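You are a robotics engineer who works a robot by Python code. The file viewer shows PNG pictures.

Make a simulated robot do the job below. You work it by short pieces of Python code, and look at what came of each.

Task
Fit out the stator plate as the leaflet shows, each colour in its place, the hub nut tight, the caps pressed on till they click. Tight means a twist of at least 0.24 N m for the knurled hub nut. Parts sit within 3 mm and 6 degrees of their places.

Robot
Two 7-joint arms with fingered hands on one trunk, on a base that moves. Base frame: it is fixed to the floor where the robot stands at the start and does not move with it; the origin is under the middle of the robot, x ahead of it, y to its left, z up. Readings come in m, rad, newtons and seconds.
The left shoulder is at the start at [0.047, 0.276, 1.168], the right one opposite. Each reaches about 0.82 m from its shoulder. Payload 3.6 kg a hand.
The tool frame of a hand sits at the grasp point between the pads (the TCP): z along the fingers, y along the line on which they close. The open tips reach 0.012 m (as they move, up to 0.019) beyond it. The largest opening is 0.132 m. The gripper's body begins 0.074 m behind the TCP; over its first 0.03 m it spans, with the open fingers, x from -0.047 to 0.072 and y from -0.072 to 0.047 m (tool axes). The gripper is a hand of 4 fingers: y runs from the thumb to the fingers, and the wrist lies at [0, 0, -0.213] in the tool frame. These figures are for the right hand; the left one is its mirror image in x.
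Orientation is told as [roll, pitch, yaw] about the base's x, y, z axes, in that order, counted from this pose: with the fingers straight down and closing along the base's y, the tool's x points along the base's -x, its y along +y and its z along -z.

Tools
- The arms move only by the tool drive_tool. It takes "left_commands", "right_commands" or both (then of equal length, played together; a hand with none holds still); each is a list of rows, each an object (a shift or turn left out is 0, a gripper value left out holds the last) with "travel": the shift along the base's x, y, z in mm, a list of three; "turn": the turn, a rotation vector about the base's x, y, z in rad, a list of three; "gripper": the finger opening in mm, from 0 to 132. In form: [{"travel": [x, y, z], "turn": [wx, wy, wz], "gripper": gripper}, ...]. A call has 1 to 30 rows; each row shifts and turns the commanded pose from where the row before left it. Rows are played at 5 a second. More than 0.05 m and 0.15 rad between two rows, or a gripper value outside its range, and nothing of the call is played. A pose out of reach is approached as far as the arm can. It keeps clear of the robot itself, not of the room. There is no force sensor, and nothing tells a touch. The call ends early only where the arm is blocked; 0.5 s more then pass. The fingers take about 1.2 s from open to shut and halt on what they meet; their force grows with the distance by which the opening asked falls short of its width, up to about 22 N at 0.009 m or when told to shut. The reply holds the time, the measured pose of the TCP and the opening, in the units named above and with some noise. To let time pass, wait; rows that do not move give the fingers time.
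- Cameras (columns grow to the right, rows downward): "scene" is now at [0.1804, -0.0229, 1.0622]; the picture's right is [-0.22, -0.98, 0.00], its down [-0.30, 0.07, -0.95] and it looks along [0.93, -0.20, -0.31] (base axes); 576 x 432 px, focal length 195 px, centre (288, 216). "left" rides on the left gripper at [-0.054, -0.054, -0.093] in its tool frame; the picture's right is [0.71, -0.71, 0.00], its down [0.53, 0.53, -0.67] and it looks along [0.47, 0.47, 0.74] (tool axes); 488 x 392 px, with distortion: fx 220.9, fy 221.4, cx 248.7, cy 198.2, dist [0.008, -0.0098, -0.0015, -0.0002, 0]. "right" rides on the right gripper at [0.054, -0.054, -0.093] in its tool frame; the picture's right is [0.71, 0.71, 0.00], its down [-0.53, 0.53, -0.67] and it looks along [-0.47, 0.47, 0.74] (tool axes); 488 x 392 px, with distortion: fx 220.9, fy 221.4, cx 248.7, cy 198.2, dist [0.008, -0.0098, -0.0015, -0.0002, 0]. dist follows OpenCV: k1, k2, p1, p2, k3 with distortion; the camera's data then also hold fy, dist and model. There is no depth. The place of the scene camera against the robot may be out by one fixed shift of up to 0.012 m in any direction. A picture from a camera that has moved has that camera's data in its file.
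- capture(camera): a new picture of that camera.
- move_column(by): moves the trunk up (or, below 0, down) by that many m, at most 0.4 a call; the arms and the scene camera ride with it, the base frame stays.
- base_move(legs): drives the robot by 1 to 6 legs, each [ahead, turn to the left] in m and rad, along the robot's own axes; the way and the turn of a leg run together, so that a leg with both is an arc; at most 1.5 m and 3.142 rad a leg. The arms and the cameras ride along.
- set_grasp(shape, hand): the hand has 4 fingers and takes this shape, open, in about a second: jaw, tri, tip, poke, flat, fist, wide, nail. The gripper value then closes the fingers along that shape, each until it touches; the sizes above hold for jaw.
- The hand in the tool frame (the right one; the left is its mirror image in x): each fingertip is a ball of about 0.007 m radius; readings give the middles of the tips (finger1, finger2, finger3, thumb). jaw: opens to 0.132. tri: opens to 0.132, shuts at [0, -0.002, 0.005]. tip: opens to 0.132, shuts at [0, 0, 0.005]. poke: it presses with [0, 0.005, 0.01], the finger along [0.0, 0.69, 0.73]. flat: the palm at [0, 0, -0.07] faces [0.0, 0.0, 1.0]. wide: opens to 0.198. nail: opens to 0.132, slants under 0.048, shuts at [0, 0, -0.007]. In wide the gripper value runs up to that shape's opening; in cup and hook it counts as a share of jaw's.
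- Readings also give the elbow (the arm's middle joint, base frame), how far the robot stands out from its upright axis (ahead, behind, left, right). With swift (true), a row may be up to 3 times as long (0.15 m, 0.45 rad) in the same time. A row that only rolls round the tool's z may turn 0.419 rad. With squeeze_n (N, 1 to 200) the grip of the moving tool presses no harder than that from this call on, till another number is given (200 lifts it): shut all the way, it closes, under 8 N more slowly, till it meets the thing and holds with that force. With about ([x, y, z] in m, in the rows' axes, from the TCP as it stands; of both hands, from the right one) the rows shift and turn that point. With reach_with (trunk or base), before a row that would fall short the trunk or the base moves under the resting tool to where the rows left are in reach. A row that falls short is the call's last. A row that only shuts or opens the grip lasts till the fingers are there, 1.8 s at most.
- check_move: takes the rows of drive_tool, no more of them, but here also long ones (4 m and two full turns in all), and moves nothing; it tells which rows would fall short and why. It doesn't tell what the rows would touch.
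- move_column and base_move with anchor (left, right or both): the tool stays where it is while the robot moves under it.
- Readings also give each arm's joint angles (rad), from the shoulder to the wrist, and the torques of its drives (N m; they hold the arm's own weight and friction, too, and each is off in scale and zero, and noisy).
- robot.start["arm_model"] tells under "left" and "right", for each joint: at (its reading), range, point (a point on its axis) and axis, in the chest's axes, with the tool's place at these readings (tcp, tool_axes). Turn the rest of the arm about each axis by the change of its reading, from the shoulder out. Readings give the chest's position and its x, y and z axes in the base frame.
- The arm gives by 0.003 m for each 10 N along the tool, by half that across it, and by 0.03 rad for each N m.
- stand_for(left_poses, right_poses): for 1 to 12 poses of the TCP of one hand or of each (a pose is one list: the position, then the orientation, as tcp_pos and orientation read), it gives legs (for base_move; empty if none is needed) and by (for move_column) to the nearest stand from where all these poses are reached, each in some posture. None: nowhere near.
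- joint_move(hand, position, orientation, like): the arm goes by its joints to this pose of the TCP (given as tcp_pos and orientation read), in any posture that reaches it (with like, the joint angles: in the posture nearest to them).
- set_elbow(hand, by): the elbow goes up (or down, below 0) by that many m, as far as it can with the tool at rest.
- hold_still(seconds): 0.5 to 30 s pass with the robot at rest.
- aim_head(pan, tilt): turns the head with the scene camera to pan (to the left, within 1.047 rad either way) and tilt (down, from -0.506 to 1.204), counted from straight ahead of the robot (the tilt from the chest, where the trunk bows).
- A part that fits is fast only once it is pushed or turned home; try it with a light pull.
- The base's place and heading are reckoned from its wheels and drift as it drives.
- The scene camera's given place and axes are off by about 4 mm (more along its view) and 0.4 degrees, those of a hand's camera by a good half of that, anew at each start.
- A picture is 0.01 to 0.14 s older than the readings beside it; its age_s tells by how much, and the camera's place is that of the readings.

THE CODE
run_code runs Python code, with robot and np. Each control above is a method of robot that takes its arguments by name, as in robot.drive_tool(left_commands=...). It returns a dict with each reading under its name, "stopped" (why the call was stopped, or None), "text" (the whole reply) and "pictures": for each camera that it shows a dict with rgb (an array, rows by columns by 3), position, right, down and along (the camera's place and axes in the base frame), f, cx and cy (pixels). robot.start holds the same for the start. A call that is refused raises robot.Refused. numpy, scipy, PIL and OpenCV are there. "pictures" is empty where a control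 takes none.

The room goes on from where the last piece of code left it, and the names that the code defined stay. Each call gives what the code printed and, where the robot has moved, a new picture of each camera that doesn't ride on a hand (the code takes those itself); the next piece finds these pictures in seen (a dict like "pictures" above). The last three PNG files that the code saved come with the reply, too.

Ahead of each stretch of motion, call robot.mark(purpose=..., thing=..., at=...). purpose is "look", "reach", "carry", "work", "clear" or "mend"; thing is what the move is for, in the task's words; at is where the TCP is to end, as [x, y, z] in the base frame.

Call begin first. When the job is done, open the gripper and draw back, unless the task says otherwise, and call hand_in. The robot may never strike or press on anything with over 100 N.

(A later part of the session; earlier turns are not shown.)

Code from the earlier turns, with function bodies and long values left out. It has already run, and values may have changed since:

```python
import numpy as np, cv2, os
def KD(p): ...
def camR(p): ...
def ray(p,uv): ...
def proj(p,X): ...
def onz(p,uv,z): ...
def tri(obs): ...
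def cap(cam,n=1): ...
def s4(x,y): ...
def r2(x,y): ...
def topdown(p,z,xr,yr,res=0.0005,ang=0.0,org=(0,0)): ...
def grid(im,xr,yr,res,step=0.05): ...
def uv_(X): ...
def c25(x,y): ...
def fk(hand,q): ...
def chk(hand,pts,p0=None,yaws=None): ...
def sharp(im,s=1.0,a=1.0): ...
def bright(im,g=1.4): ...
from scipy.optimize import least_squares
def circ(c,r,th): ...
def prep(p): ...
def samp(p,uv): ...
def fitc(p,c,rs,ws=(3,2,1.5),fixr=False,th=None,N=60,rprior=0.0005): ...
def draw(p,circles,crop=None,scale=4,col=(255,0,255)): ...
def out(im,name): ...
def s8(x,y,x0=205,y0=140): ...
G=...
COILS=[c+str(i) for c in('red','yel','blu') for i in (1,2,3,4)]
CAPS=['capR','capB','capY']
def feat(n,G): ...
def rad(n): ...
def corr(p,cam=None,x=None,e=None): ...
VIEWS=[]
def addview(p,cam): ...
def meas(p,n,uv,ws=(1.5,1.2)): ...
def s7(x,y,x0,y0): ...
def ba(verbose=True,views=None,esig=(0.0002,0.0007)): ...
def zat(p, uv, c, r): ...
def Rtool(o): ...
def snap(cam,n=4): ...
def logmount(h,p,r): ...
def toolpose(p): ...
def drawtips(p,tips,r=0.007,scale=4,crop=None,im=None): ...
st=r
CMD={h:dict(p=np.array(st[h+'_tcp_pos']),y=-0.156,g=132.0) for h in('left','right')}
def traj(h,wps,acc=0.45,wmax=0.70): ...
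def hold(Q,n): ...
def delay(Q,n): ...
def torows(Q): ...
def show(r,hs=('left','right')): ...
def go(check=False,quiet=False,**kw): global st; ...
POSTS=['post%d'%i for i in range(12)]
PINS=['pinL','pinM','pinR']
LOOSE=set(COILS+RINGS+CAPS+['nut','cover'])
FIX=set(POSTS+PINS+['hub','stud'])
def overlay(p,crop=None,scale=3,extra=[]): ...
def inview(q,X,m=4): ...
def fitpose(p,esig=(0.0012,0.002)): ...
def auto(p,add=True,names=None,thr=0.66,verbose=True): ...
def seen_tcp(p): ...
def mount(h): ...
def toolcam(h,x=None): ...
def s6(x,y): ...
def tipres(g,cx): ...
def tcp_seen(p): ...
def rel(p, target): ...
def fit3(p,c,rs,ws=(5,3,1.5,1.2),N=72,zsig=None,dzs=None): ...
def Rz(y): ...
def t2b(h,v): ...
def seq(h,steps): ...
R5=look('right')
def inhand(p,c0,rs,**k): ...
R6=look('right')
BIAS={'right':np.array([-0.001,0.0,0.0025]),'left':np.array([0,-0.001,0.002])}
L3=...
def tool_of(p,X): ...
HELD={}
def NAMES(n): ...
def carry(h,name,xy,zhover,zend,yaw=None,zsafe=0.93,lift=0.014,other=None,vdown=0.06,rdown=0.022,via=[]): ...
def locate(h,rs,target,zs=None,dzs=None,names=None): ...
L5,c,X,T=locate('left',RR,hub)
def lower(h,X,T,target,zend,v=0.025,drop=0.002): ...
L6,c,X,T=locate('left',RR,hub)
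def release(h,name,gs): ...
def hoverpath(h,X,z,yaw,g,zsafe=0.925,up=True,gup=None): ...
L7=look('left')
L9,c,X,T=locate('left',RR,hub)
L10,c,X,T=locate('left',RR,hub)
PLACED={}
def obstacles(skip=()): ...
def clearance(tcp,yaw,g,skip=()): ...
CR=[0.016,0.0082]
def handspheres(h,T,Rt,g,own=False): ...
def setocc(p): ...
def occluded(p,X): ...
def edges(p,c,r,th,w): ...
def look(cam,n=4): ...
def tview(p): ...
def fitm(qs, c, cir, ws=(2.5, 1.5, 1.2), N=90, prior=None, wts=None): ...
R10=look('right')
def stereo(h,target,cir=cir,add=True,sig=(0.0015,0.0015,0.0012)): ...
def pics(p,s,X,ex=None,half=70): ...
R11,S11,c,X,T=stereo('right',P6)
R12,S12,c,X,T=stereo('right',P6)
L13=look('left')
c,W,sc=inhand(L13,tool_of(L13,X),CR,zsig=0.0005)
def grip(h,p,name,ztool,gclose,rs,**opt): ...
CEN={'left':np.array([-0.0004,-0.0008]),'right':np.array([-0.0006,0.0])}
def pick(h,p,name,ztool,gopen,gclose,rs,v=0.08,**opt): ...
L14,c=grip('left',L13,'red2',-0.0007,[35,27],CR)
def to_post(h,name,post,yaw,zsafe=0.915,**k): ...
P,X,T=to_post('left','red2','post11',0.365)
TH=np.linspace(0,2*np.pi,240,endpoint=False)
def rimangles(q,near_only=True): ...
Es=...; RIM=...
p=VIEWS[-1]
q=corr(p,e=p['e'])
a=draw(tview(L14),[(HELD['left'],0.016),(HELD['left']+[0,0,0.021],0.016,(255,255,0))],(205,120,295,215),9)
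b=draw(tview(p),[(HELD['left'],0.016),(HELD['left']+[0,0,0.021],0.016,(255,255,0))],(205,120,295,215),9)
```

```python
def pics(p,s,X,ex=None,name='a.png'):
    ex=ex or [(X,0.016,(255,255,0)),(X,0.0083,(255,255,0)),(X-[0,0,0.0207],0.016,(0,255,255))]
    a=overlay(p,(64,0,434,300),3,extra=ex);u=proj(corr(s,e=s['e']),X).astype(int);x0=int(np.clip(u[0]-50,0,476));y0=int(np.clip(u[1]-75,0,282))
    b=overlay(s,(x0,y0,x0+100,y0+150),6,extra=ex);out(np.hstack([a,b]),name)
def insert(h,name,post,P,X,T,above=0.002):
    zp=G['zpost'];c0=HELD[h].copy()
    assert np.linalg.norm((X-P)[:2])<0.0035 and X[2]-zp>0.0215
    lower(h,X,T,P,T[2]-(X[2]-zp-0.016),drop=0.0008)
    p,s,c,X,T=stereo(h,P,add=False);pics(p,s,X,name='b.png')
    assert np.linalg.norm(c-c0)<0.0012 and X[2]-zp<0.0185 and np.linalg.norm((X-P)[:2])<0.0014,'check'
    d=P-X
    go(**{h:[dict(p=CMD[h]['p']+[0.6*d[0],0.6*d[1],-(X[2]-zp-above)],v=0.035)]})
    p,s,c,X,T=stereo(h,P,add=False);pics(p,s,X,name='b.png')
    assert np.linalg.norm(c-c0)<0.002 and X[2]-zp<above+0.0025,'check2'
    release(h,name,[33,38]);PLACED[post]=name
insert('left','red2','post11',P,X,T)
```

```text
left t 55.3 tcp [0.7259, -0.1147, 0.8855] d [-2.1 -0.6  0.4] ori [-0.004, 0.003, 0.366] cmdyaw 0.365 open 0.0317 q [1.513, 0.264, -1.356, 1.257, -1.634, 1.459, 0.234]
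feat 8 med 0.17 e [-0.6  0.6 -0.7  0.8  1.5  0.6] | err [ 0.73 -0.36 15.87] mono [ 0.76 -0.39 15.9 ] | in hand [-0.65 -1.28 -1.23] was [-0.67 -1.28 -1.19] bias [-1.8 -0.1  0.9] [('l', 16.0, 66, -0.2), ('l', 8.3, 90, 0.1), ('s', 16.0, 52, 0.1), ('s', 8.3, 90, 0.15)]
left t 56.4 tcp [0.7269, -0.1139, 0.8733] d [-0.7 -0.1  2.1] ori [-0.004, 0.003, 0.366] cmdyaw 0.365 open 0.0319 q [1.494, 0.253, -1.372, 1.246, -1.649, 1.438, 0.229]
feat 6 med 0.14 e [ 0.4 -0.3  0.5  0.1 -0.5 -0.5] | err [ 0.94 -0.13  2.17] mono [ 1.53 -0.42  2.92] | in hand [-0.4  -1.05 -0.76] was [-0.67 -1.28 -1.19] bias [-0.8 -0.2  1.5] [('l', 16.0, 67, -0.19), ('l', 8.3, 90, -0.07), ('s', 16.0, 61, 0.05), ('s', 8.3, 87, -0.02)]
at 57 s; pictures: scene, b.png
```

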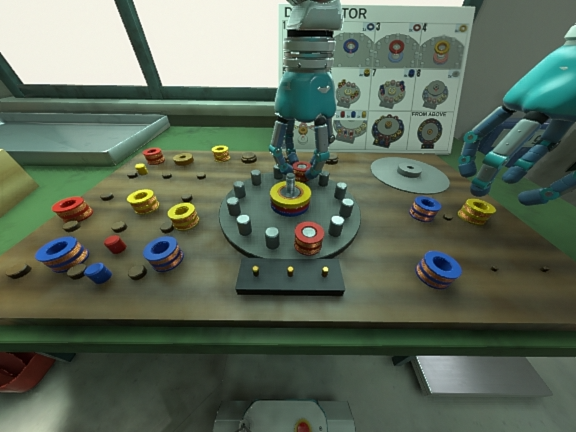

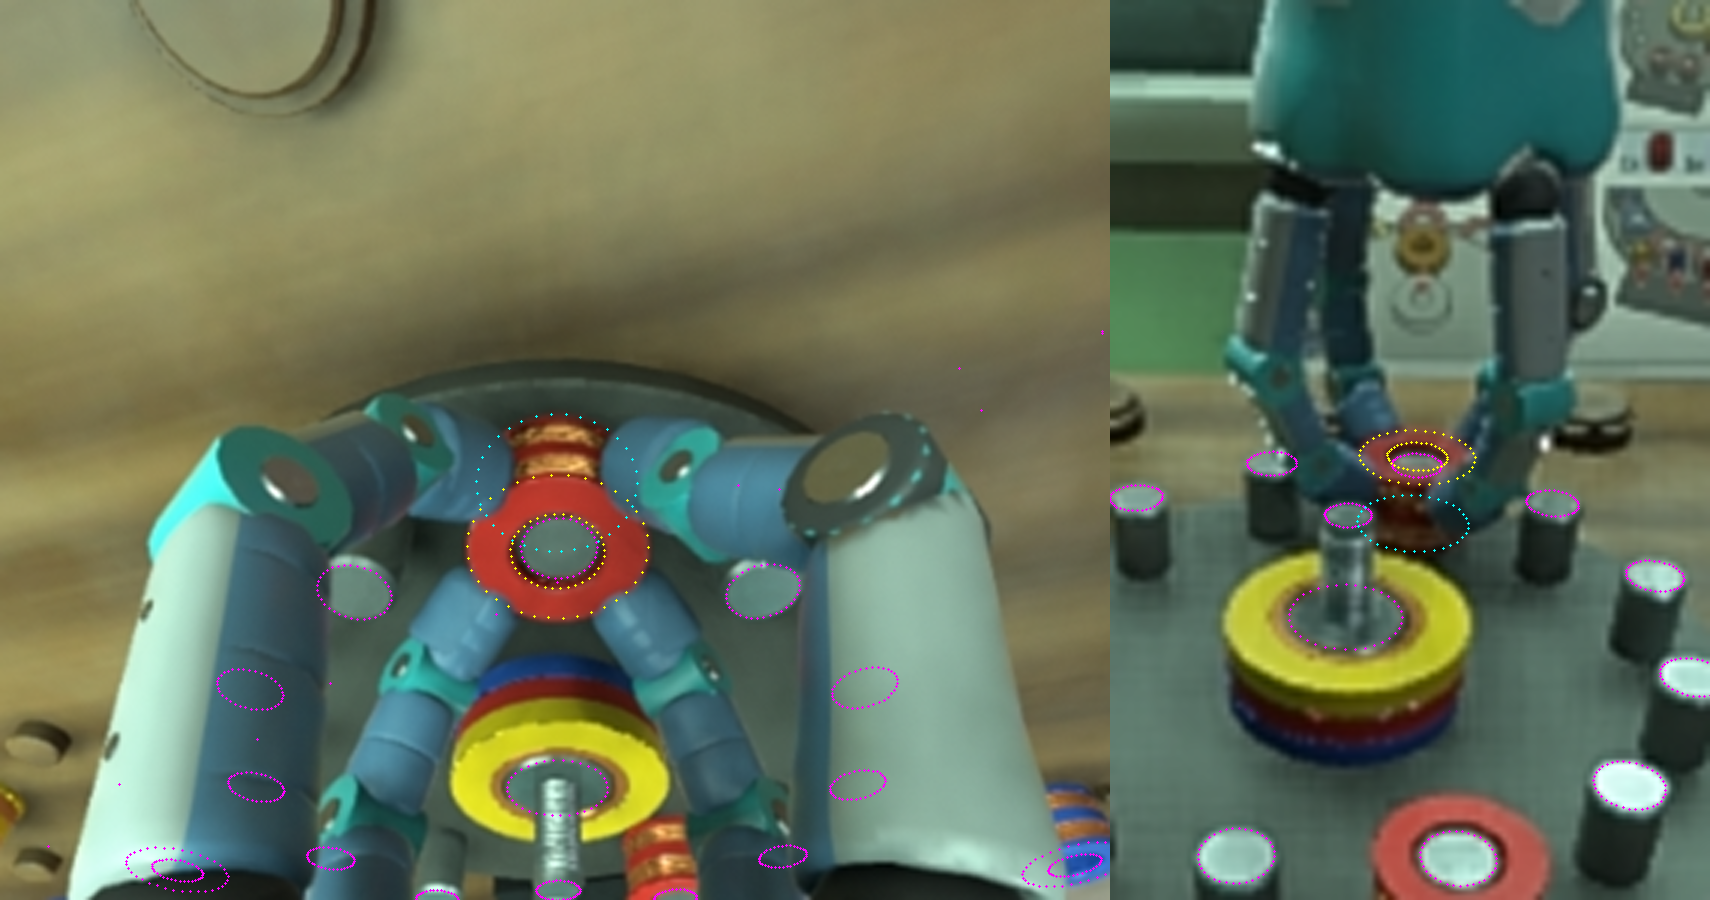

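```python
def bestyaw(post,around,ztool=-0.001,span=20):
    P=feat(post,G)
    for above in (0.002,0.003,0.004,0.005,0.006,0.007,0.008,0.009,0.010,0.011,0.012):
        ys=around+np.radians(np.arange(-span,span+.1,1.0));cl=[clearance(P+[0,0,above+ztool],y,38,[post])[0] for y in ys];k=int(np.argmax(cl))
        if cl[k]>0.0005: break
    print(post,'yaw %.1f deg'%np.degrees(ys[k]),'above',above,'clear %.1f'%(cl[k]*1000));return float(ys[k]),above
def fetch(h,name,yaw,other=None,zsafe=0.912,ztool=-0.0005):
    X=feat(name,G);print(name,'pick clearance %.1f'%(clearance(X+[0,0,ztool],yaw,44,[name])[0]*1000))
    robot.mark(purpose='reach',thing=NAMES(name),at=[float(X[0]),float(X[1]),float(X[2])])
    W=hoverpath(h,X,X[2]+0.032,yaw,50,zsafe=zsafe)
    go(**{h:W},**(other or {}))
    p=look(h);auto(p)
    p2,c=pick(h,p,name,ztool,44,[35,27],CR)
    out(draw(tview(p2),[(c,0.016),(c+[0,0,0.0207],0.016,(255,255,0)),(c,0.0082)],(160,110,330,250),4),'c.png')
    assert 0.0295<st[h+'_opening']<0.035 and abs(c[2]-ztool)<0.0025,'grip'
def carry(h,name,xy,zhover,zend,yaw=None,zsafe=0.93,lift=0.014,other=None,vdown=0.05,rdown=0.022,via=[]):
    p0=CMD[h]['p'].copy();yaw=CMD[h]['y'] if yaw is None else yaw
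    off=Rz(yaw)@HELD[h];tg=np.array([xy[0]-off[0],xy[1]-off[1],zhover])-BIAS[h]
    d=tg[:2]-p0[:2];d/=np.linalg.norm(d);y0=CMD[h]['y']
    W=[dict(p=p0+[0,0,lift],v=0.06,r=0.004),dict(p=[p0[0]+0.004*d[0],p0[1]+0.004*d[1],zsafe],y=y0+0.1*(yaw-y0),v=0.15,r=0.025)]+via+[dict(p=[tg[0],tg[1],zsafe],y=yaw,r=rdown),dict(p=tg,v=vdown)]
    robot.mark(purpose='carry',thing=NAMES(name),at=[float(xy[0]),float(xy[1]),float(zend)])
    go(**{h:hold(traj(h,W),1)},**(other or {}))
BIAS['left']=np.array([-0.0012,-0.0002,0.0013])
y,ab=bestyaw('post0',np.radians(50))
fetch('left','red1',np.radians(35))
P,X,T=to_post('left','red1','post0',y)
```

```text
post0 yaw 42.0 deg above 0.005 clear 0.9
red1 pick clearance 16.2
left t 60.7 tcp [0.8469, 0.1617, 0.8942] d [ 0.5 -1.   1.5] ori [-0.001, 0.004, 0.604] cmdyaw 0.611 open 0.0492 q [1.339, 0.906, -1.304, 1.393, -1.58, 1.438, -0.058]
left e [-0.2 -0.  -0.1  1.1 -2.  -0.8] {'capY': 0.1, 'post2': 0.2, 'red1': 0.2, 'red3': 0.1, 'yel1': 0.1}
red1 hover: model [ 1.   1.  33.1] fit [ 0.8  0.9 33.1] score 0.69
left t 61.8 tcp [0.8431, 0.1644, 0.862] d [-1.3  1.   2.8] ori [-0.001, 0.004, 0.604] cmdyaw 0.611 open 0.0433 q [1.288, 0.885, -1.323, 1.384, -1.616, 1.384, -0.056]
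red1 before closing: model [-1.6 -2.1 -0.7] fit [-1.7 -2.1 -0.8] free [-1.8 -2.2 -1. ] score 0.69 feat 3
left t 63.1 tcp [0.845, 0.1635, 0.8618] d [-1.2  0.4  2.6] ori [-0.001, 0.004, 0.604] cmdyaw 0.611 open 0.0309 q [1.29, 0.88, -1.323, 1.372, -1.614, 1.384, -0.061]
in hand [-0.32 -0.87 -1.24] score 0.56 [[-0.0199, 0.0, 0.0042], [0.0003, 0.0199, 0.0033], [0.0197, 0.0001, 0.0043], [0.0003, -0.0195, 0.0039]]
clear at seat [-0.5, 0.2, 1.3, 2.1, 2.8]
left t 66.0 tcp [0.7321, -0.0755, 0.8972] d [-1.2 -1.2  2.9] ori [0.0, 0.001, 0.732] cmdyaw 0.733 open 0.0315 q [1.489, 0.393, -1.339, 1.403, -1.637, 1.48, 0.614]
feat 7 med 0.16 e [-0.4  0.6 -1.  -2.3  0.4  0.2] | err [ 0.14 -0.66 25.84] mono [-0.17 -0.65 25.46] | in hand [-0.47 -1.07 -1.57] was [-0.32 -0.87 -1.24] bias [-1.3 -0.8  1.3] [('l', 16.0, 73, -0.14), ('l', 8.3, 89, 0.13), ('s', 16.0, 80, 0.0), ('s', 8.3, 90, 0.15)]
at 66 s; pictures: scene, c.png, a.png
```

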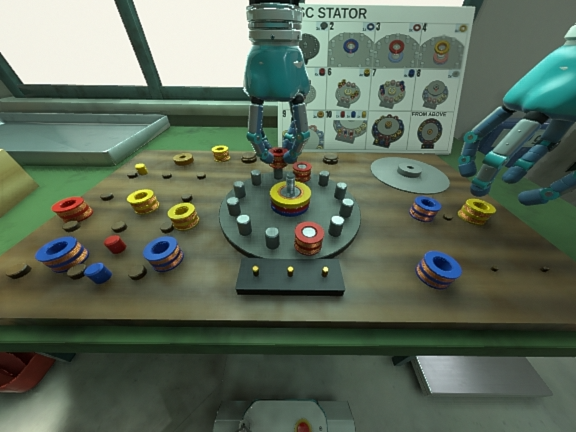

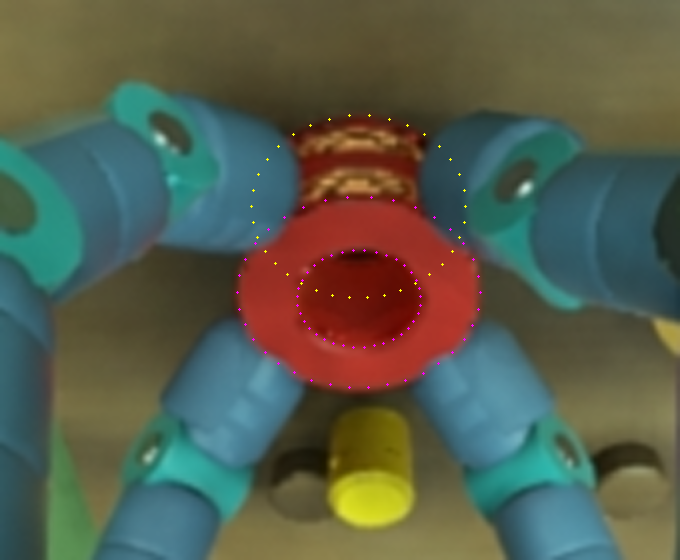

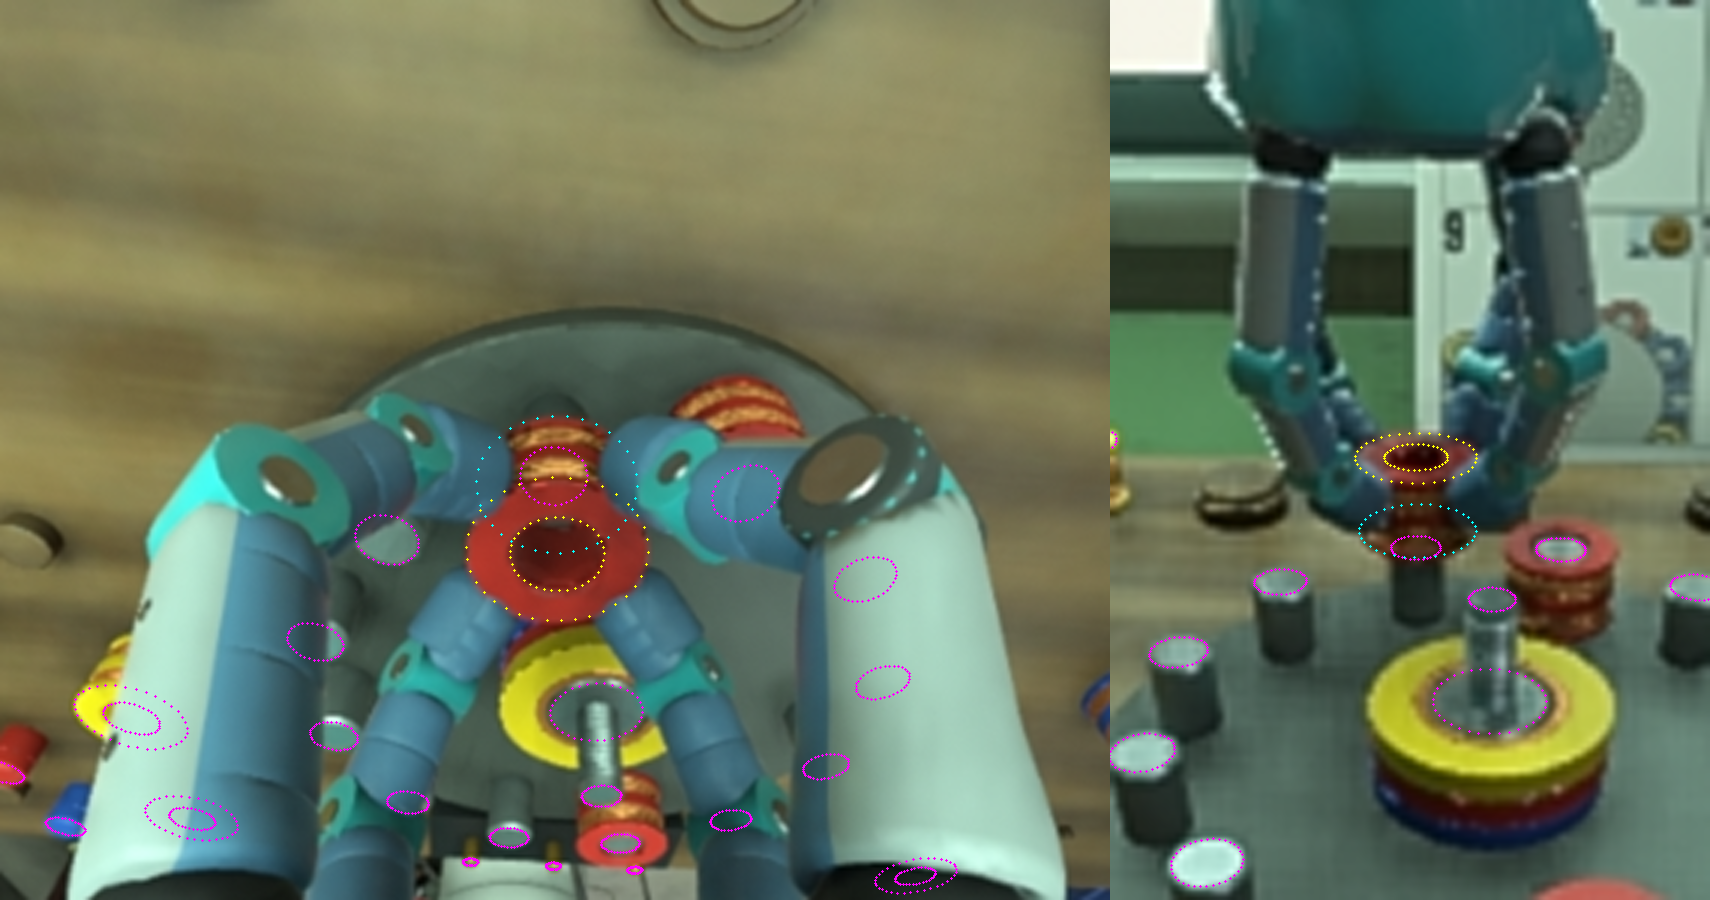

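```python
insert('left','red1','post0',P,X,T,above=0.005)
def fetch(h,name,yaw,other=None,zsafe=0.912,ztool=-0.0003):
    X=feat(name,G);print(name,'pick clearance %.1f'%(clearance(X+[0,0,ztool],yaw,44,[name])[0]*1000))
    robot.mark(purpose='reach',thing=NAMES(name),at=[float(X[0]),float(X[1]),float(X[2])])
    W=hoverpath(h,X,X[2]+0.028,yaw,50,zsafe=zsafe)
    go(**{h:hold(traj(h,W),1)},**(other or {}))
    take(h,name,ztool)
def take(h,name,ztool=-0.0003,**opt):
    p=look(h);auto(p)
    p2,c=pick(h,p,name,ztool,44,[35,27],CR,**opt)
    out(draw(tview(p2),[(c,0.016),(c+[0,0,0.0207],0.016,(255,255,0)),(c,0.0082)],(160,110,330,250),4),'c.png')
    assert 0.0295<st[h+'_opening']<0.035 and abs(c[2]-ztool)<0.0025,'grip'
y,ab=bestyaw('post5',np.radians(21))
fetch('left','red3',np.radians(35))
P,X,T=to_post('left','red3','post5',y)
```

```text
left t 67.1 tcp [0.732, -0.0734, 0.8874] d [-1.2  0.2  3. ] ori [0.0, 0.001, 0.732] cmdyaw 0.733 open 0.0315 q [1.475, 0.389, -1.347, 1.398, -1.648, 1.466, 0.609]
feat 10 med 0.13 e [-0.7  0.  -1.1 -0.3  1.1  0.4] | err [ 0.74  0.34 17.42] mono [ 0.45  0.37 17.07] | in hand [-0.57 -1.15 -1.78] was [-0.47 -1.07 -1.57] bias [-0.7 -0.5  2.5] [('l', 16.0, 74, -0.09), ('l', 8.3, 89, 0.2), ('s', 16.0, 89, 0.01), ('s', 8.3, 90, 0.08)]
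left t 68.0 tcp [0.7321, -0.0747, 0.8749] d [-0.7 -0.9  2.9] ori [-0.002, -0.001, 0.732] cmdyaw 0.733 open 0.0315 q [1.457, 0.38, -1.361, 1.393, -1.665, 1.447, 0.611]
feat 5 med 0.09 e [-0.7  0.  -0.2  0.3 -0.2 -0.8] | err [-0.06  0.38  4.3 ] mono [0.24 0.34 4.68] | in hand [-0.23 -0.8  -1.2 ] was [-0.47 -1.07 -1.57] bias [-0.6 -0.3  2.4] [('l', 16.0, 73, -0.21), ('l', 8.3, 90, 0.04), ('s', 16.0, 89, -0.01), ('s', 8.3, 87, 0.11)]
post5 yaw 29.0 deg above 0.005 clear 0.8
red3 pick clearance 22.4
left t 71.9 tcp [0.6824, 0.2109, 0.8898] d [-1.4 -1.   1.1] ori [0.0, 0.006, 0.615] cmdyaw 0.611 open 0.0473 q [1.204, 1.297, -1.323, 2.169, -1.665, 1.342, 0.337]
left e [ 0.8 -0.2 -0.5 -0.1 -0.4  0. ] {'red3': 0.0}
red3 hover: model [ 0.   1.  28.5] fit [-0.9  0.1 26.4] score 0.85
left t 72.9 tcp [0.6822, 0.2128, 0.8639] d [-1.4  0.   1.9] ori [0.001, 0.006, 0.615] cmdyaw 0.611 open 0.0416 q [1.157, 1.272, -1.347, 2.147, -1.726, 1.306, 0.339]
red3 before closing: model [-0.1 -1.6  1. ] fit [-0.  -1.6  1.1] free [ 0.2 -1.4  1.4] score 0.66 feat 1
left t 74.2 tcp [0.682, 0.2121, 0.8633] d [-1.6 -0.7  2.7] ori [0.001, 0.006, 0.615] cmdyaw 0.611 open 0.0315 q [1.152, 1.271, -1.349, 2.147, -1.731, 1.302, 0.339]
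in hand [-0.91 -1.53 -0.71] score 0.58 [[-0.0206, -0.0003, 0.0044], [0.0003, 0.0192, 0.0039], [0.0197, -0.0005, 0.0037], [-0.0003, -0.0198, 0.004]]
clear at seat [0.0, 0.5, 1.1, 1.9, 2.7]
left t 77.1 tcp [0.5826, -0.0506, 0.8987] d [-1.3 -0.6  3.9] ori [-0.003, -0.001, 0.51] cmdyaw 0.506 open 0.0315 q [1.477, 0.449, -1.374, 1.991, -1.688, 1.492, 0.925]
feat 2 med 0.06 e [ 0.7  1.  -0.2  0.1 -0.4 -1.1] | err [ 0.05 -0.06 28.65] mono [-0.02 -0.07 28.57] | in hand [-1.38 -1.99 -1.24] was [-0.91 -1.53 -0.71] bias [-1.8 -0.1  3.9] [('l', 16.0, 62, 0.04), ('l', 8.3, 83, 0.12), ('s', 16.0, 71, 0.03), ('s', 8.3, 75, -0.14)]
at 77 s; pictures: scene, b.png, c.png, a.png
```

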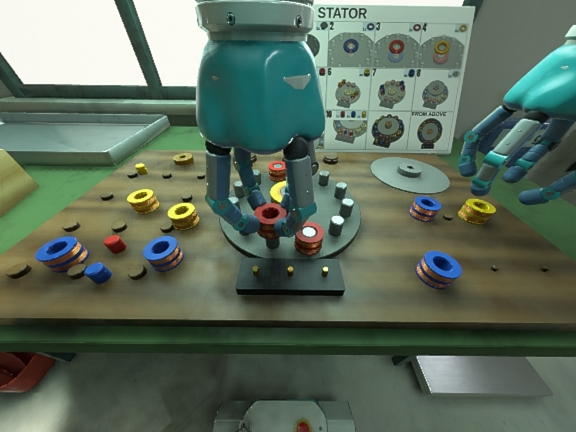

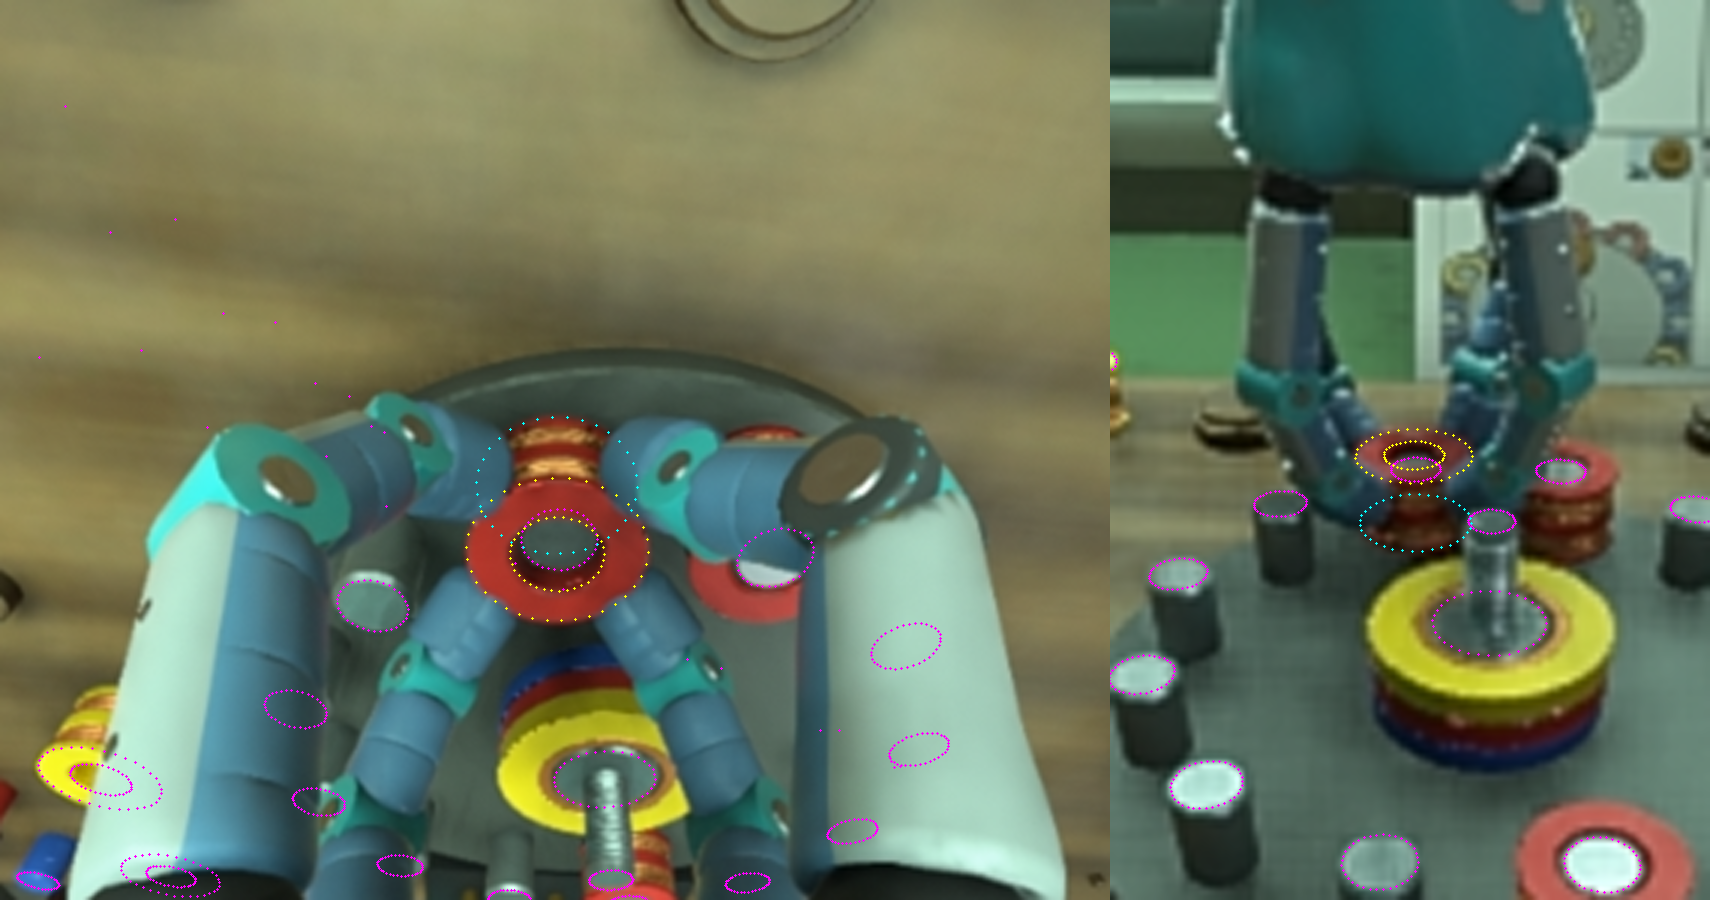

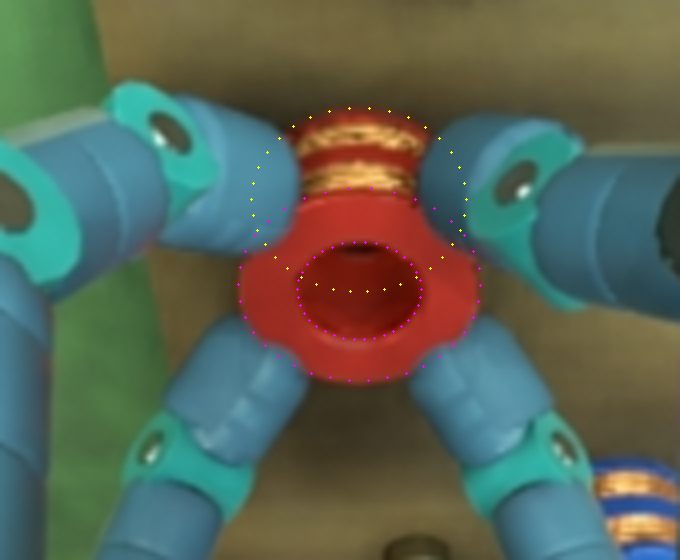

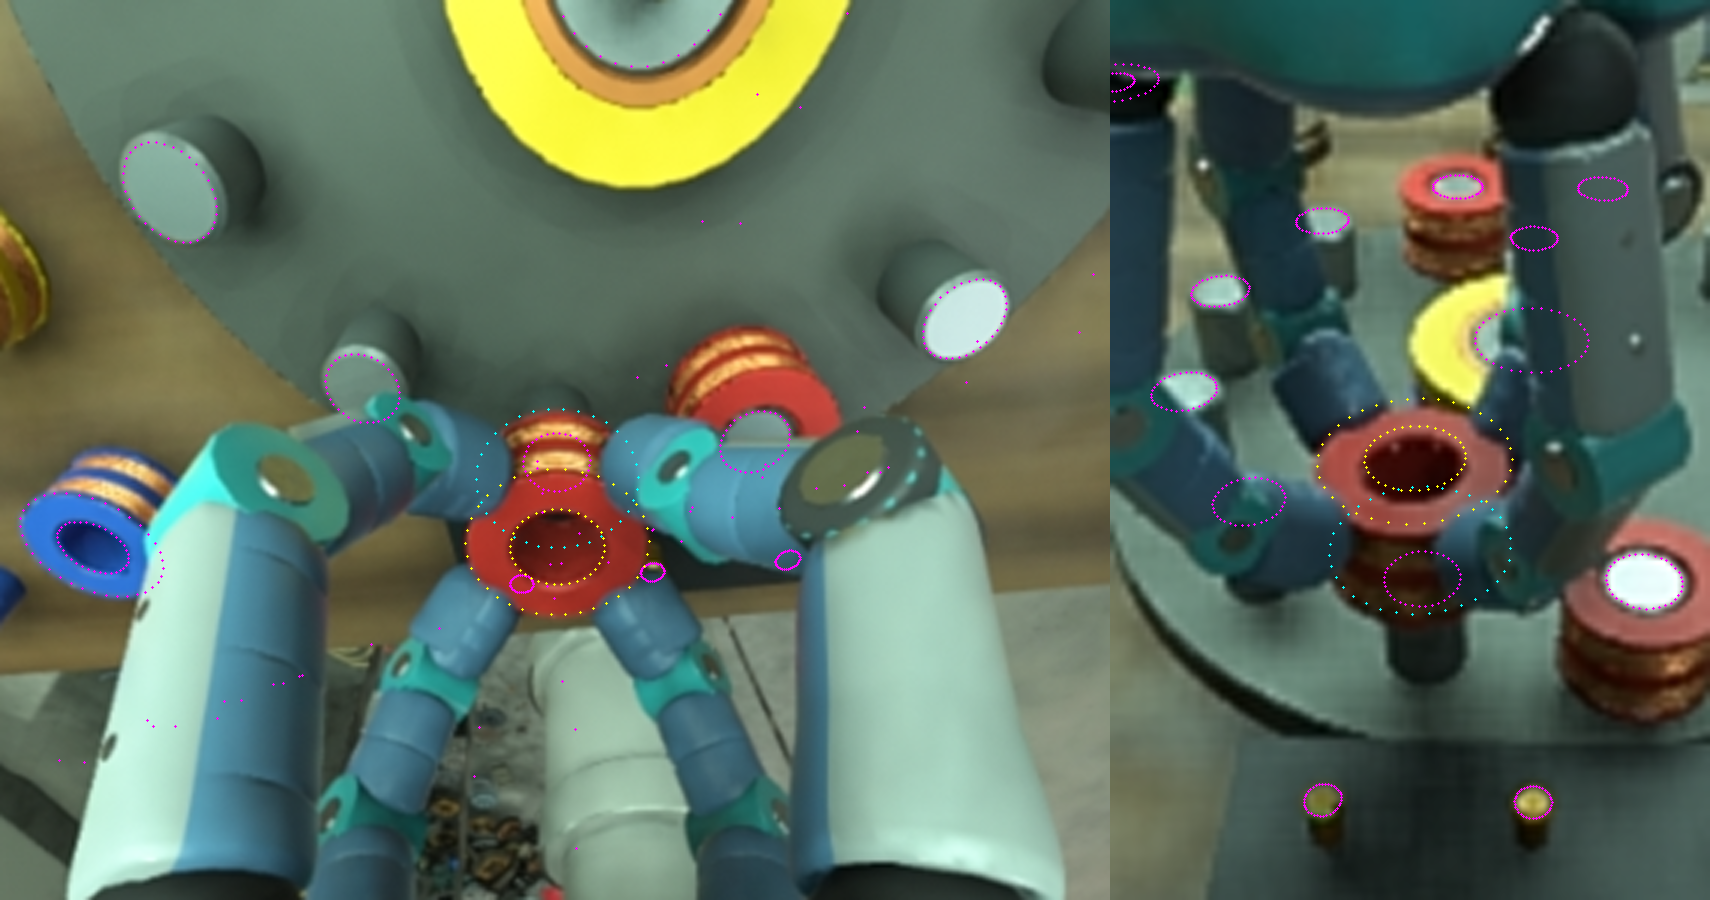

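```python
def rob(r,s=0.4): return np.sign(r)*s*np.sqrt(np.log1p((r/s)**2))
SEATS={}
def hidden(q,X,own):
    ok=np.zeros(len(X),bool)
    for n,x,y,r,z in obstacles():
        if n in('plate','coverdisc') or n in own: continue
        z0=X[0,2]+0.0015
        if z<=z0: continue
        for zz in np.linspace(z0,z,max(2,int((z-z0)/0.003))):
            t=(zz-X[:,2])/(q['position'][2]-X[:,2]);Pp=X+t[:,None]*(q['position']-X);ok|=np.hypot(Pp[:,0]-x,Pp[:,1]-y)<r+0.0005
    return ok
def landmarks():
    Ls=[]
    for n in POSTS:
        if n in FIX: Ls.append((n,feat(n,G),0.0068,None if n in PLACED else (0.0007,-0.0007),1.0))
    if 'hub' in FIX: Ls.append(('hub',feat('hub',G),0.0132,(0.0006,-0.0006),0.8))
    if 'stud' in FIX: Ls.append(('stud',feat('stud',G),0.005,None,0.7))
    for n in PINS:
        if n in FIX: Ls.append((n,feat(n,G),0.0026,(0.0005,-0.0005),0.5))
    for n in LOOSE:
        if n in COILS: Ls+=[(n,feat(n,G),0.016,None,0.7),(n,feat(n,G),0.0083,None,0.4)]
        elif n=='nut': Ls.append((n,feat(n,G),0.0179,None,0.6))
        elif n=='cover': Ls.append((n,feat(n,G),0.019,None,0.4))
        elif n in CAPS: Ls.append((n,feat(n,G),0.0072,(0.0005,-0.0005),0.4))
    for n,(X,r) in SEATS.items(): Ls.append((n,X,r,None,0.5))
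    Ls.append(('plate',np.array([G['px'],G['py'],G['zpost']-0.0212]),0.099,(0.0008,-0.0008),0.5))
    return Ls
def collect(q,w,held=None):
    Pa=[];Pb=[];E=[];Nn=[];Wt=[];Id=[]
    for n,c,r,alt,wt in landmarks():
        th=np.linspace(0,2*np.pi,40,endpoint=False) if n!='plate' else TH[np.abs((TH-G['pa'])%(2*np.pi)-np.pi)>0.62][::2]
        X=circ(c,r,th);Y=(X-q['position'])@camR(q);ok=(Y[:,2]>0.03)&(np.hypot(Y[:,0],Y[:,1])<1.6*Y[:,2])
        if not ok.any(): continue
        own={n,'rings' if n in('hub','ringtop') else '','post'+n[4:] if n.startswith('seat') else ''}
        ok&=~hidden(q,X,own)
        if held is not None:
            for dz in np.linspace(0,-held[2],6):
                t=(held[0][2]+dz-X[:,2])/(q['position'][2]-X[:,2]);Pp=X+t[:,None]*(q['position']-X);ok&=~((np.hypot(*(Pp[:,:2]-held[0][:2]).T)<held[1]+0.001)&(t>-0.01))
        if ok.sum()<4: continue
        th=th[ok];rpx=r*q['f']/np.linalg.norm(c-q['position'])
        if n=='plate':
            uv=proj(q,circ(c,r,th));H,W=q['rgb'].shape[:2]
        e,nn,g,k=edges(q,c,r,th,min(w,max(1.0,0.4*rpx)))
        if k.sum()<4: continue
        th=th[k];Pa.append(circ(c,r,th));Pb.append(circ(c+[0,0,alt[1]],r+alt[0],th) if alt else Pa[-1]);E.append(e[k]);Nn.append(nn[k]);Wt.append(np.minimum(1,g[k]/20)*wt);Id+=[n]*len(th)
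    if not Pa: return None
    return np.vstack(Pa),np.vstack(Pb),np.vstack(E),np.vstack(Nn),np.concatenate(Wt),np.array(Id)
def lres(q,D):
    a=((proj(q,D[0])-D[2])*D[3]).sum(1);b=((proj(q,D[1])-D[2])*D[3]).sum(1)
    return np.where(a*b<0,np.where(np.abs(a)<np.abs(b),a,b)*0.5,np.where(np.abs(a)<np.abs(b),a,b))
def joint(p,s,c0,cir,csig=(0.001,0.001,0.001),hh=(0.016,0.021),sw=1.0):
    es=np.array([0.001]*3+[0.0016]*3);x=np.r_[p['e'],c0];th0=np.linspace(0,2*np.pi,60,endpoint=False);qs=corr(s,e=s['e']) if s is not None else None;tc=toolcam(p['cam'])
    def pose(x):
        q=corr(p,e=x[:6]);Rt=camR(q)@camR(tc).T;T=q['position']-Rt@tc['position'];return q,T+Rt@x[6:],T,Rt
    for w in (3.5,2.2,1.5,1.2):
        q,X,T,Rt=pose(x);D=collect(q,w,(X,*hh));H=[]
        for j,v in enumerate([q,qs]):
            if v is None: continue
            az=np.arctan2(*(v['position']-X)[1::-1])
            for r,dz,m,wt in cir:
                th=th0 if m=='all' else th0[np.cos(th0-az)>0.3] if m=='near' else th0[np.cos(th0-az)<0.1]
                e,n,g,ok=edges(v,X+[0,0,dz],r,th,w if j==0 else max(1.0,0.65*w))
                if ok.sum(): H.append((j,r,dz,th[ok],e[ok],n[ok],np.minimum(1,g[ok]/20)*wt*(sw if j else 1)))
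        sc=0.4 if w<2 else 0.8
        def f(x):
            q,X,T,Rt=pose(x);o=[x[:6]/es,(x[6:]-c0)/csig]
            if D is not None: o.append(rob(lres(q,D),sc)*D[4]/0.6)
            for j,r,dz,th,e,n,g in H: o.append(rob(((proj(qs if j else q,circ(X+[0,0,dz],r,th))-e)*n).sum(1),sc)*g/0.6)
            return np.concatenate(o)
        sol=least_squares(f,x,x_scale=np.r_[es,csig],max_nfev=20);x=sol.x
    q,X,T,Rt=pose(x);p['e']=x[:6].copy()
    cov=np.linalg.inv(sol.jac.T@sol.jac);J=np.array([(pose(x+1e-5*np.eye(9)[i])[1]-X)/1e-5 for i in range(9)]).T;sd=np.sqrt(np.diag(J@cov@J.T))
    info=[('hs'[j],round(r*1000,1),len(th),round(float(np.median(np.abs(((proj(qs if j else q,circ(X+[0,0,dz],r,th))-e)*n).sum(1)))),2)) for j,r,dz,th,e,n,g in H]
    lm=(len(set(D[5])),len(D[5]),round(float(np.median(np.abs(lres(q,D)))),2)) if D is not None else None
    return x[6:],X,T,sd,info,lm
def edgepose(p,held=None,ws=(3.5,2.2,1.5,1.2)):
    es=np.array([0.001]*3+[0.0016]*3)
    for w in ws:
        D=collect(corr(p,e=p['e']),w,held)
        if D is None: return
        p['e']=least_squares(lambda e:np.r_[e/es,rob(lres(corr(p,e=e),D),0.4 if w<2 else 0.8)*D[4]/0.6],p['e'],x_scale=es,max_nfev=20).x
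CIRC=[(0.016,0,'all',1.0),(0.0083,0,'all',0.6),(0.016,-0.0206,'near',0.7)]
def stereo(h,target,cir=CIRC,add=True,hh=(0.016,0.021),csig=(0.0008,0.0008,0.0008)):
    p=look(h);s=look('scene',6);auto(s,add=False,verbose=False)
    c,X,T,sd,info,lm=joint(p,s,HELD[h],cir,hh=hh,csig=csig)
    print('err',np.round((X-target)*1000,2),'sd',np.round(sd*1000,2),'| in hand',np.round(c*1000,2),'was',np.round(HELD[h]*1000,2),'bias',np.round((T-CMD[h]['p'])*1000,1),'e',np.round(p['e']*1000,1),lm,info)
    return p,s,c,X,T
VIEWS.pop();HELD['left']=np.array([-0.0009,-0.0015,-0.0007])
import time;t0=time.time()
p,s,c,X,T=stereo('left',P);pics(p,s,X);print(time.time()-t0,{n:np.round(proj(corr(s,e=s['e']),feat(n,G))-u,1) for n,u in s['obs'].items()})
```

```text
err [-0.83  0.51 27.29] sd [0.09 0.09 0.11] | in hand [-0.78 -1.22 -0.18] was [-0.9 -1.5 -0.7] bias [-1.8  0.1  3.6] e [ 0.7  1.3 -0.5 -0.7 -0.6 -0.4] (12, 325, 0.13) [('h', 16.0, 43, 0.49), ('h', 8.3, 51, 0.2), ('h', 16.0, 13, 0.1), ('s', 16.0, 51, 0.16), ('s', 8.3, 60, 0.34), ('s', 16.0, 13, 0.43)]
8.697293996810913 {'blu1': array([-0.1, -0. ]), 'blu2': array([0., 0.]), 'blu3': array([-0. ,  0.1]), 'blu4': array([0.1, 0.2]), 'capB': array([-0.1, -0.1]), 'capR': array([0.3, 0.9]), 'capY': array([-0.1,  0.1]), 'cover': array([-0. , -0.1]), 'nut': array([ 0.1, -0.1]), 'pinL': array([ 0. , -0.3]), 'pinM': array([ 0.1, -0.1]), 'pinR': array([-0., -0.]), 'post3': array([-0.4,  0.2]), 'post7': array([-0.2, -0.1]), 'post8': array([ 0.1, -0.1]), 'post9': array([ 0.2, -0.1]), 'yel2': array([-0.1,  0. ]), 'yel3': array([0. , 0.1]), 'yel4': array([-0.1,  0.1])}
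at 77 s; pictures: a.png
```

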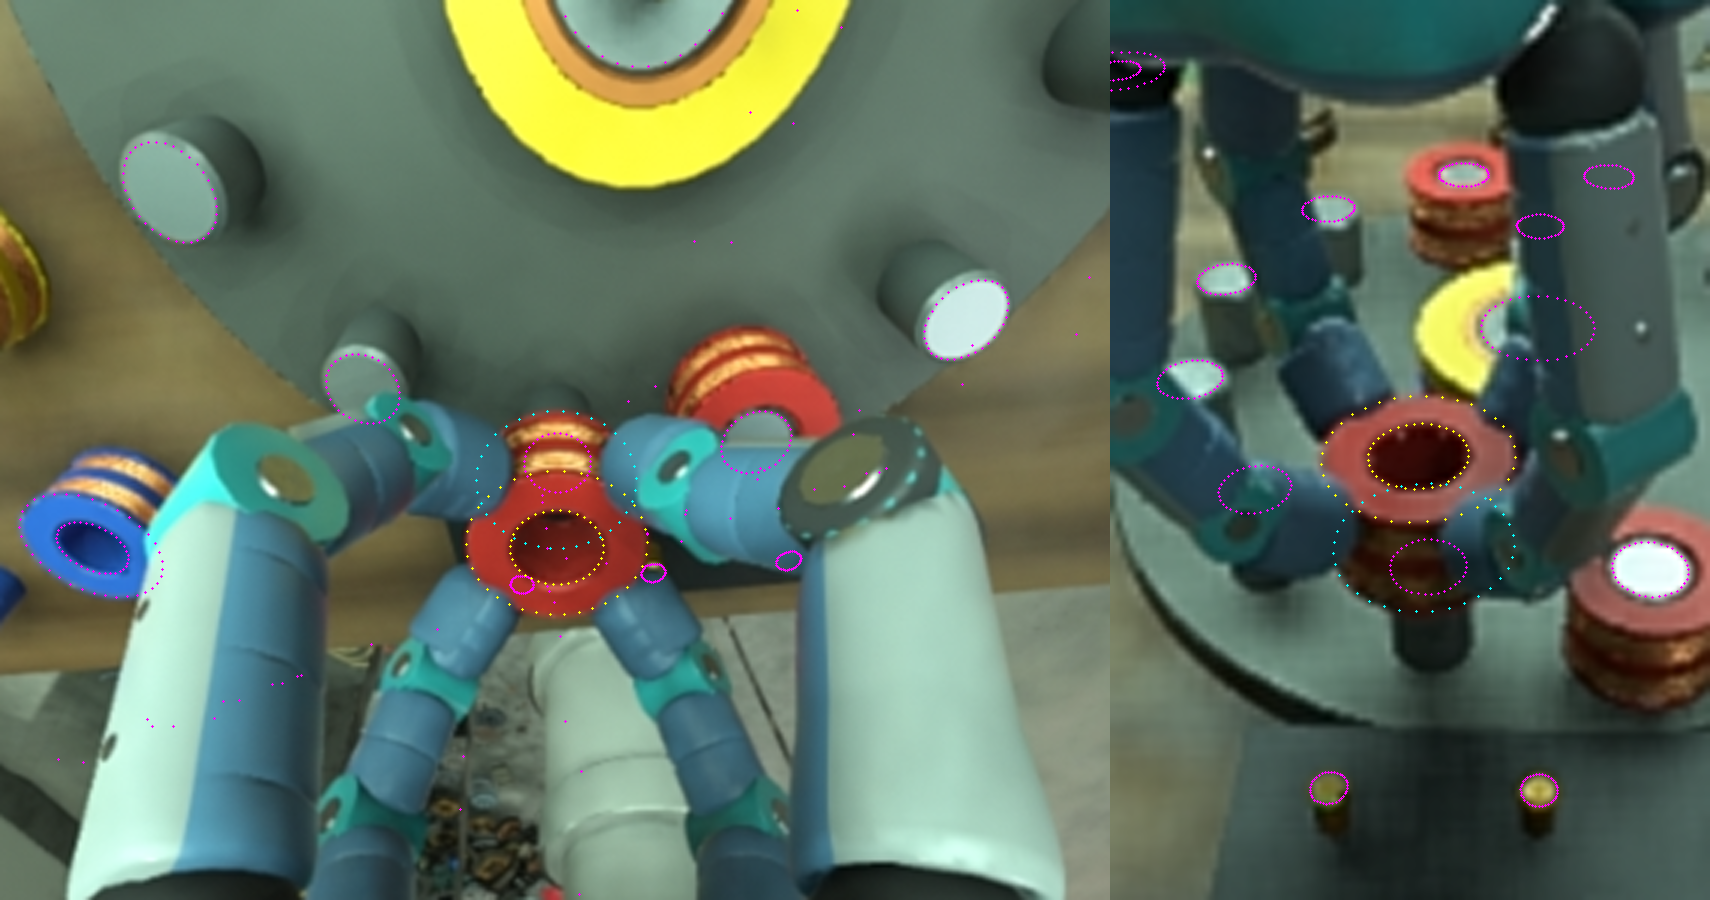

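```python
def joint(p,s,c0,cir,csig=(0.001,0.001,0.001),hh=(0.016,0.021),sw=1.0):
    es=np.array([0.001]*3+[0.0016]*3);nc=len(cir);x=np.r_[p['e'],c0,np.zeros(2*nc)];th0=np.linspace(0,2*np.pi,60,endpoint=False);qs=corr(s,e=s['e']) if s is not None else None;tc=toolcam(p['cam'])
    rsig=np.array([0.00008 if cc[2]=='all' else 0.00004 for cc in cir]*2)
    def pose(x):
        q=corr(p,e=x[:6]);Rt=camR(q)@camR(tc).T;T=q['position']-Rt@tc['position'];return q,T+Rt@x[6:9],T,Rt
    for w in (3.5,2.2,1.5,1.2):
        q,X,T,Rt=pose(x);D=collect(q,w,(X,*hh));H=[]
        for j,v in enumerate([q,qs]):
            if v is None: continue
            az=np.arctan2(*(v['position']-X)[1::-1])
            for i,(r,dz,m,wt) in enumerate(cir):
                th=th0 if m=='all' else th0[np.cos(th0-az)>0.3] if m=='near' else th0[np.cos(th0-az)<0.1]
                e,n,g,ok=edges(v,X+[0,0,dz],r+x[9+j*nc+i],th,w if j==0 else max(1.0,0.65*w))
                if ok.sum(): H.append((j,9+j*nc+i,r,dz,th[ok],e[ok],n[ok],np.minimum(1,g[ok]/20)*wt*(sw if j else 1)))
        sc=0.4 if w<2 else 0.8
        def f(x):
            q,X,T,Rt=pose(x);o=[x[:6]/es,(x[6:9]-c0)/csig,x[9:]/rsig]
            if D is not None: o.append(rob(lres(q,D),sc)*D[4]/0.6)
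            for j,k,r,dz,th,e,n,g in H: o.append(rob(((proj(qs if j else q,circ(X+[0,0,dz],r+x[k],th))-e)*n).sum(1),sc)*g/0.6)
            return np.concatenate(o)
        sol=least_squares(f,x,x_scale=np.r_[es,csig,rsig],max_nfev=12);x=sol.x
    q,X,T,Rt=pose(x);p['e']=x[:6].copy()
    cov=np.linalg.inv(sol.jac.T@sol.jac);J=np.array([(pose(x+1e-5*np.eye(len(x))[i])[1]-X)/1e-5 for i in range(len(x))]).T;sd=np.sqrt(np.diag(J@cov@J.T))
    info=[('hs'[j],round(float(r+x[k])*1000,2),len(th),round(float(np.median(np.abs(((proj(qs if j else q,circ(X+[0,0,dz],r+x[k],th))-e)*n).sum(1)))),2)) for j,k,r,dz,th,e,n,g in H]
    lm=(len(set(D[5])),len(D[5]),round(float(np.median(np.abs(lres(q,D)))),2)) if D is not None else None
    return x[6:9],X,T,sd,info,lm
CIRC[0]=(0.0161,0,'all',1.0)
p,s,c,X,T=stereo('left',P);HELD['left']=c
insert('left','red3','post5',P,X,T,above=0.005)
```

```text
err [-0.86  0.5  27.23] sd [0.09 0.1  0.11] | in hand [-0.75 -1.22 -0.12] was [-0.9 -1.5 -0.7] bias [-1.8  0.1  3.6] e [ 0.7  1.3 -0.5 -0.8 -0.6 -0.4] (12, 321, 0.13) [('h', 16.09, 43, 0.5), ('h', 8.3, 53, 0.2), ('h', 16.0, 13, 0.11), ('s', 16.07, 49, 0.18), ('s', 8.34, 60, 0.3), ('s', 16.0, 13, 0.38)]
left t 78.1 tcp [0.5838, -0.0506, 0.8859] d [-0.9 -0.1  2.4] ori [-0.003, 0.001, 0.51] cmdyaw 0.506 open 0.0315 q [1.457, 0.442, -1.393, 1.977, -1.714, 1.477, 0.918]
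err [ 0.73 -0.15 15.1 ] sd [0.09 0.09 0.11] | in hand [-0.68 -1.28 -0.11] was [-0.75 -1.22 -0.12] bias [-1.   0.   2.7] e [ 0.5  0.5  0.4 -0.2 -0.8 -0.2] (11, 296, 0.15) [('h', 16.09, 42, 0.54), ('h', 8.3, 54, 0.18), ('h', 16.0, 14, 0.1), ('s', 16.09, 49, 0.2), ('s', 8.35, 60, 0.3), ('s', 16.0, 10, 0.35)]
left t 78.8 tcp [0.5834, -0.0503, 0.8762] d [-0.9  0.2  2.7] ori [-0.003, 0.001, 0.51] cmdyaw 0.506 open 0.0316 q [1.442, 0.433, -1.41, 1.969, -1.737, 1.466, 0.916]
err [ 0.17 -0.42  4.84] sd [0.1  0.09 0.12] | in hand [-0.78 -1.21 -0.2 ] was [-0.75 -1.22 -0.12] bias [-1.2 -0.4  2.5] e [-0.1 -0.3 -0.1 -0.8 -0.4  0.8] (10, 276, 0.16) [('h', 16.1, 43, 0.51), ('h', 8.29, 60, 0.2), ('h', 16.0, 13, 0.12), ('s', 16.08, 53, 0.2), ('s', 8.34, 60, 0.39), ('s', 16.0, 12, 0.25)]
at 80 s; pictures: scene, b.png
```

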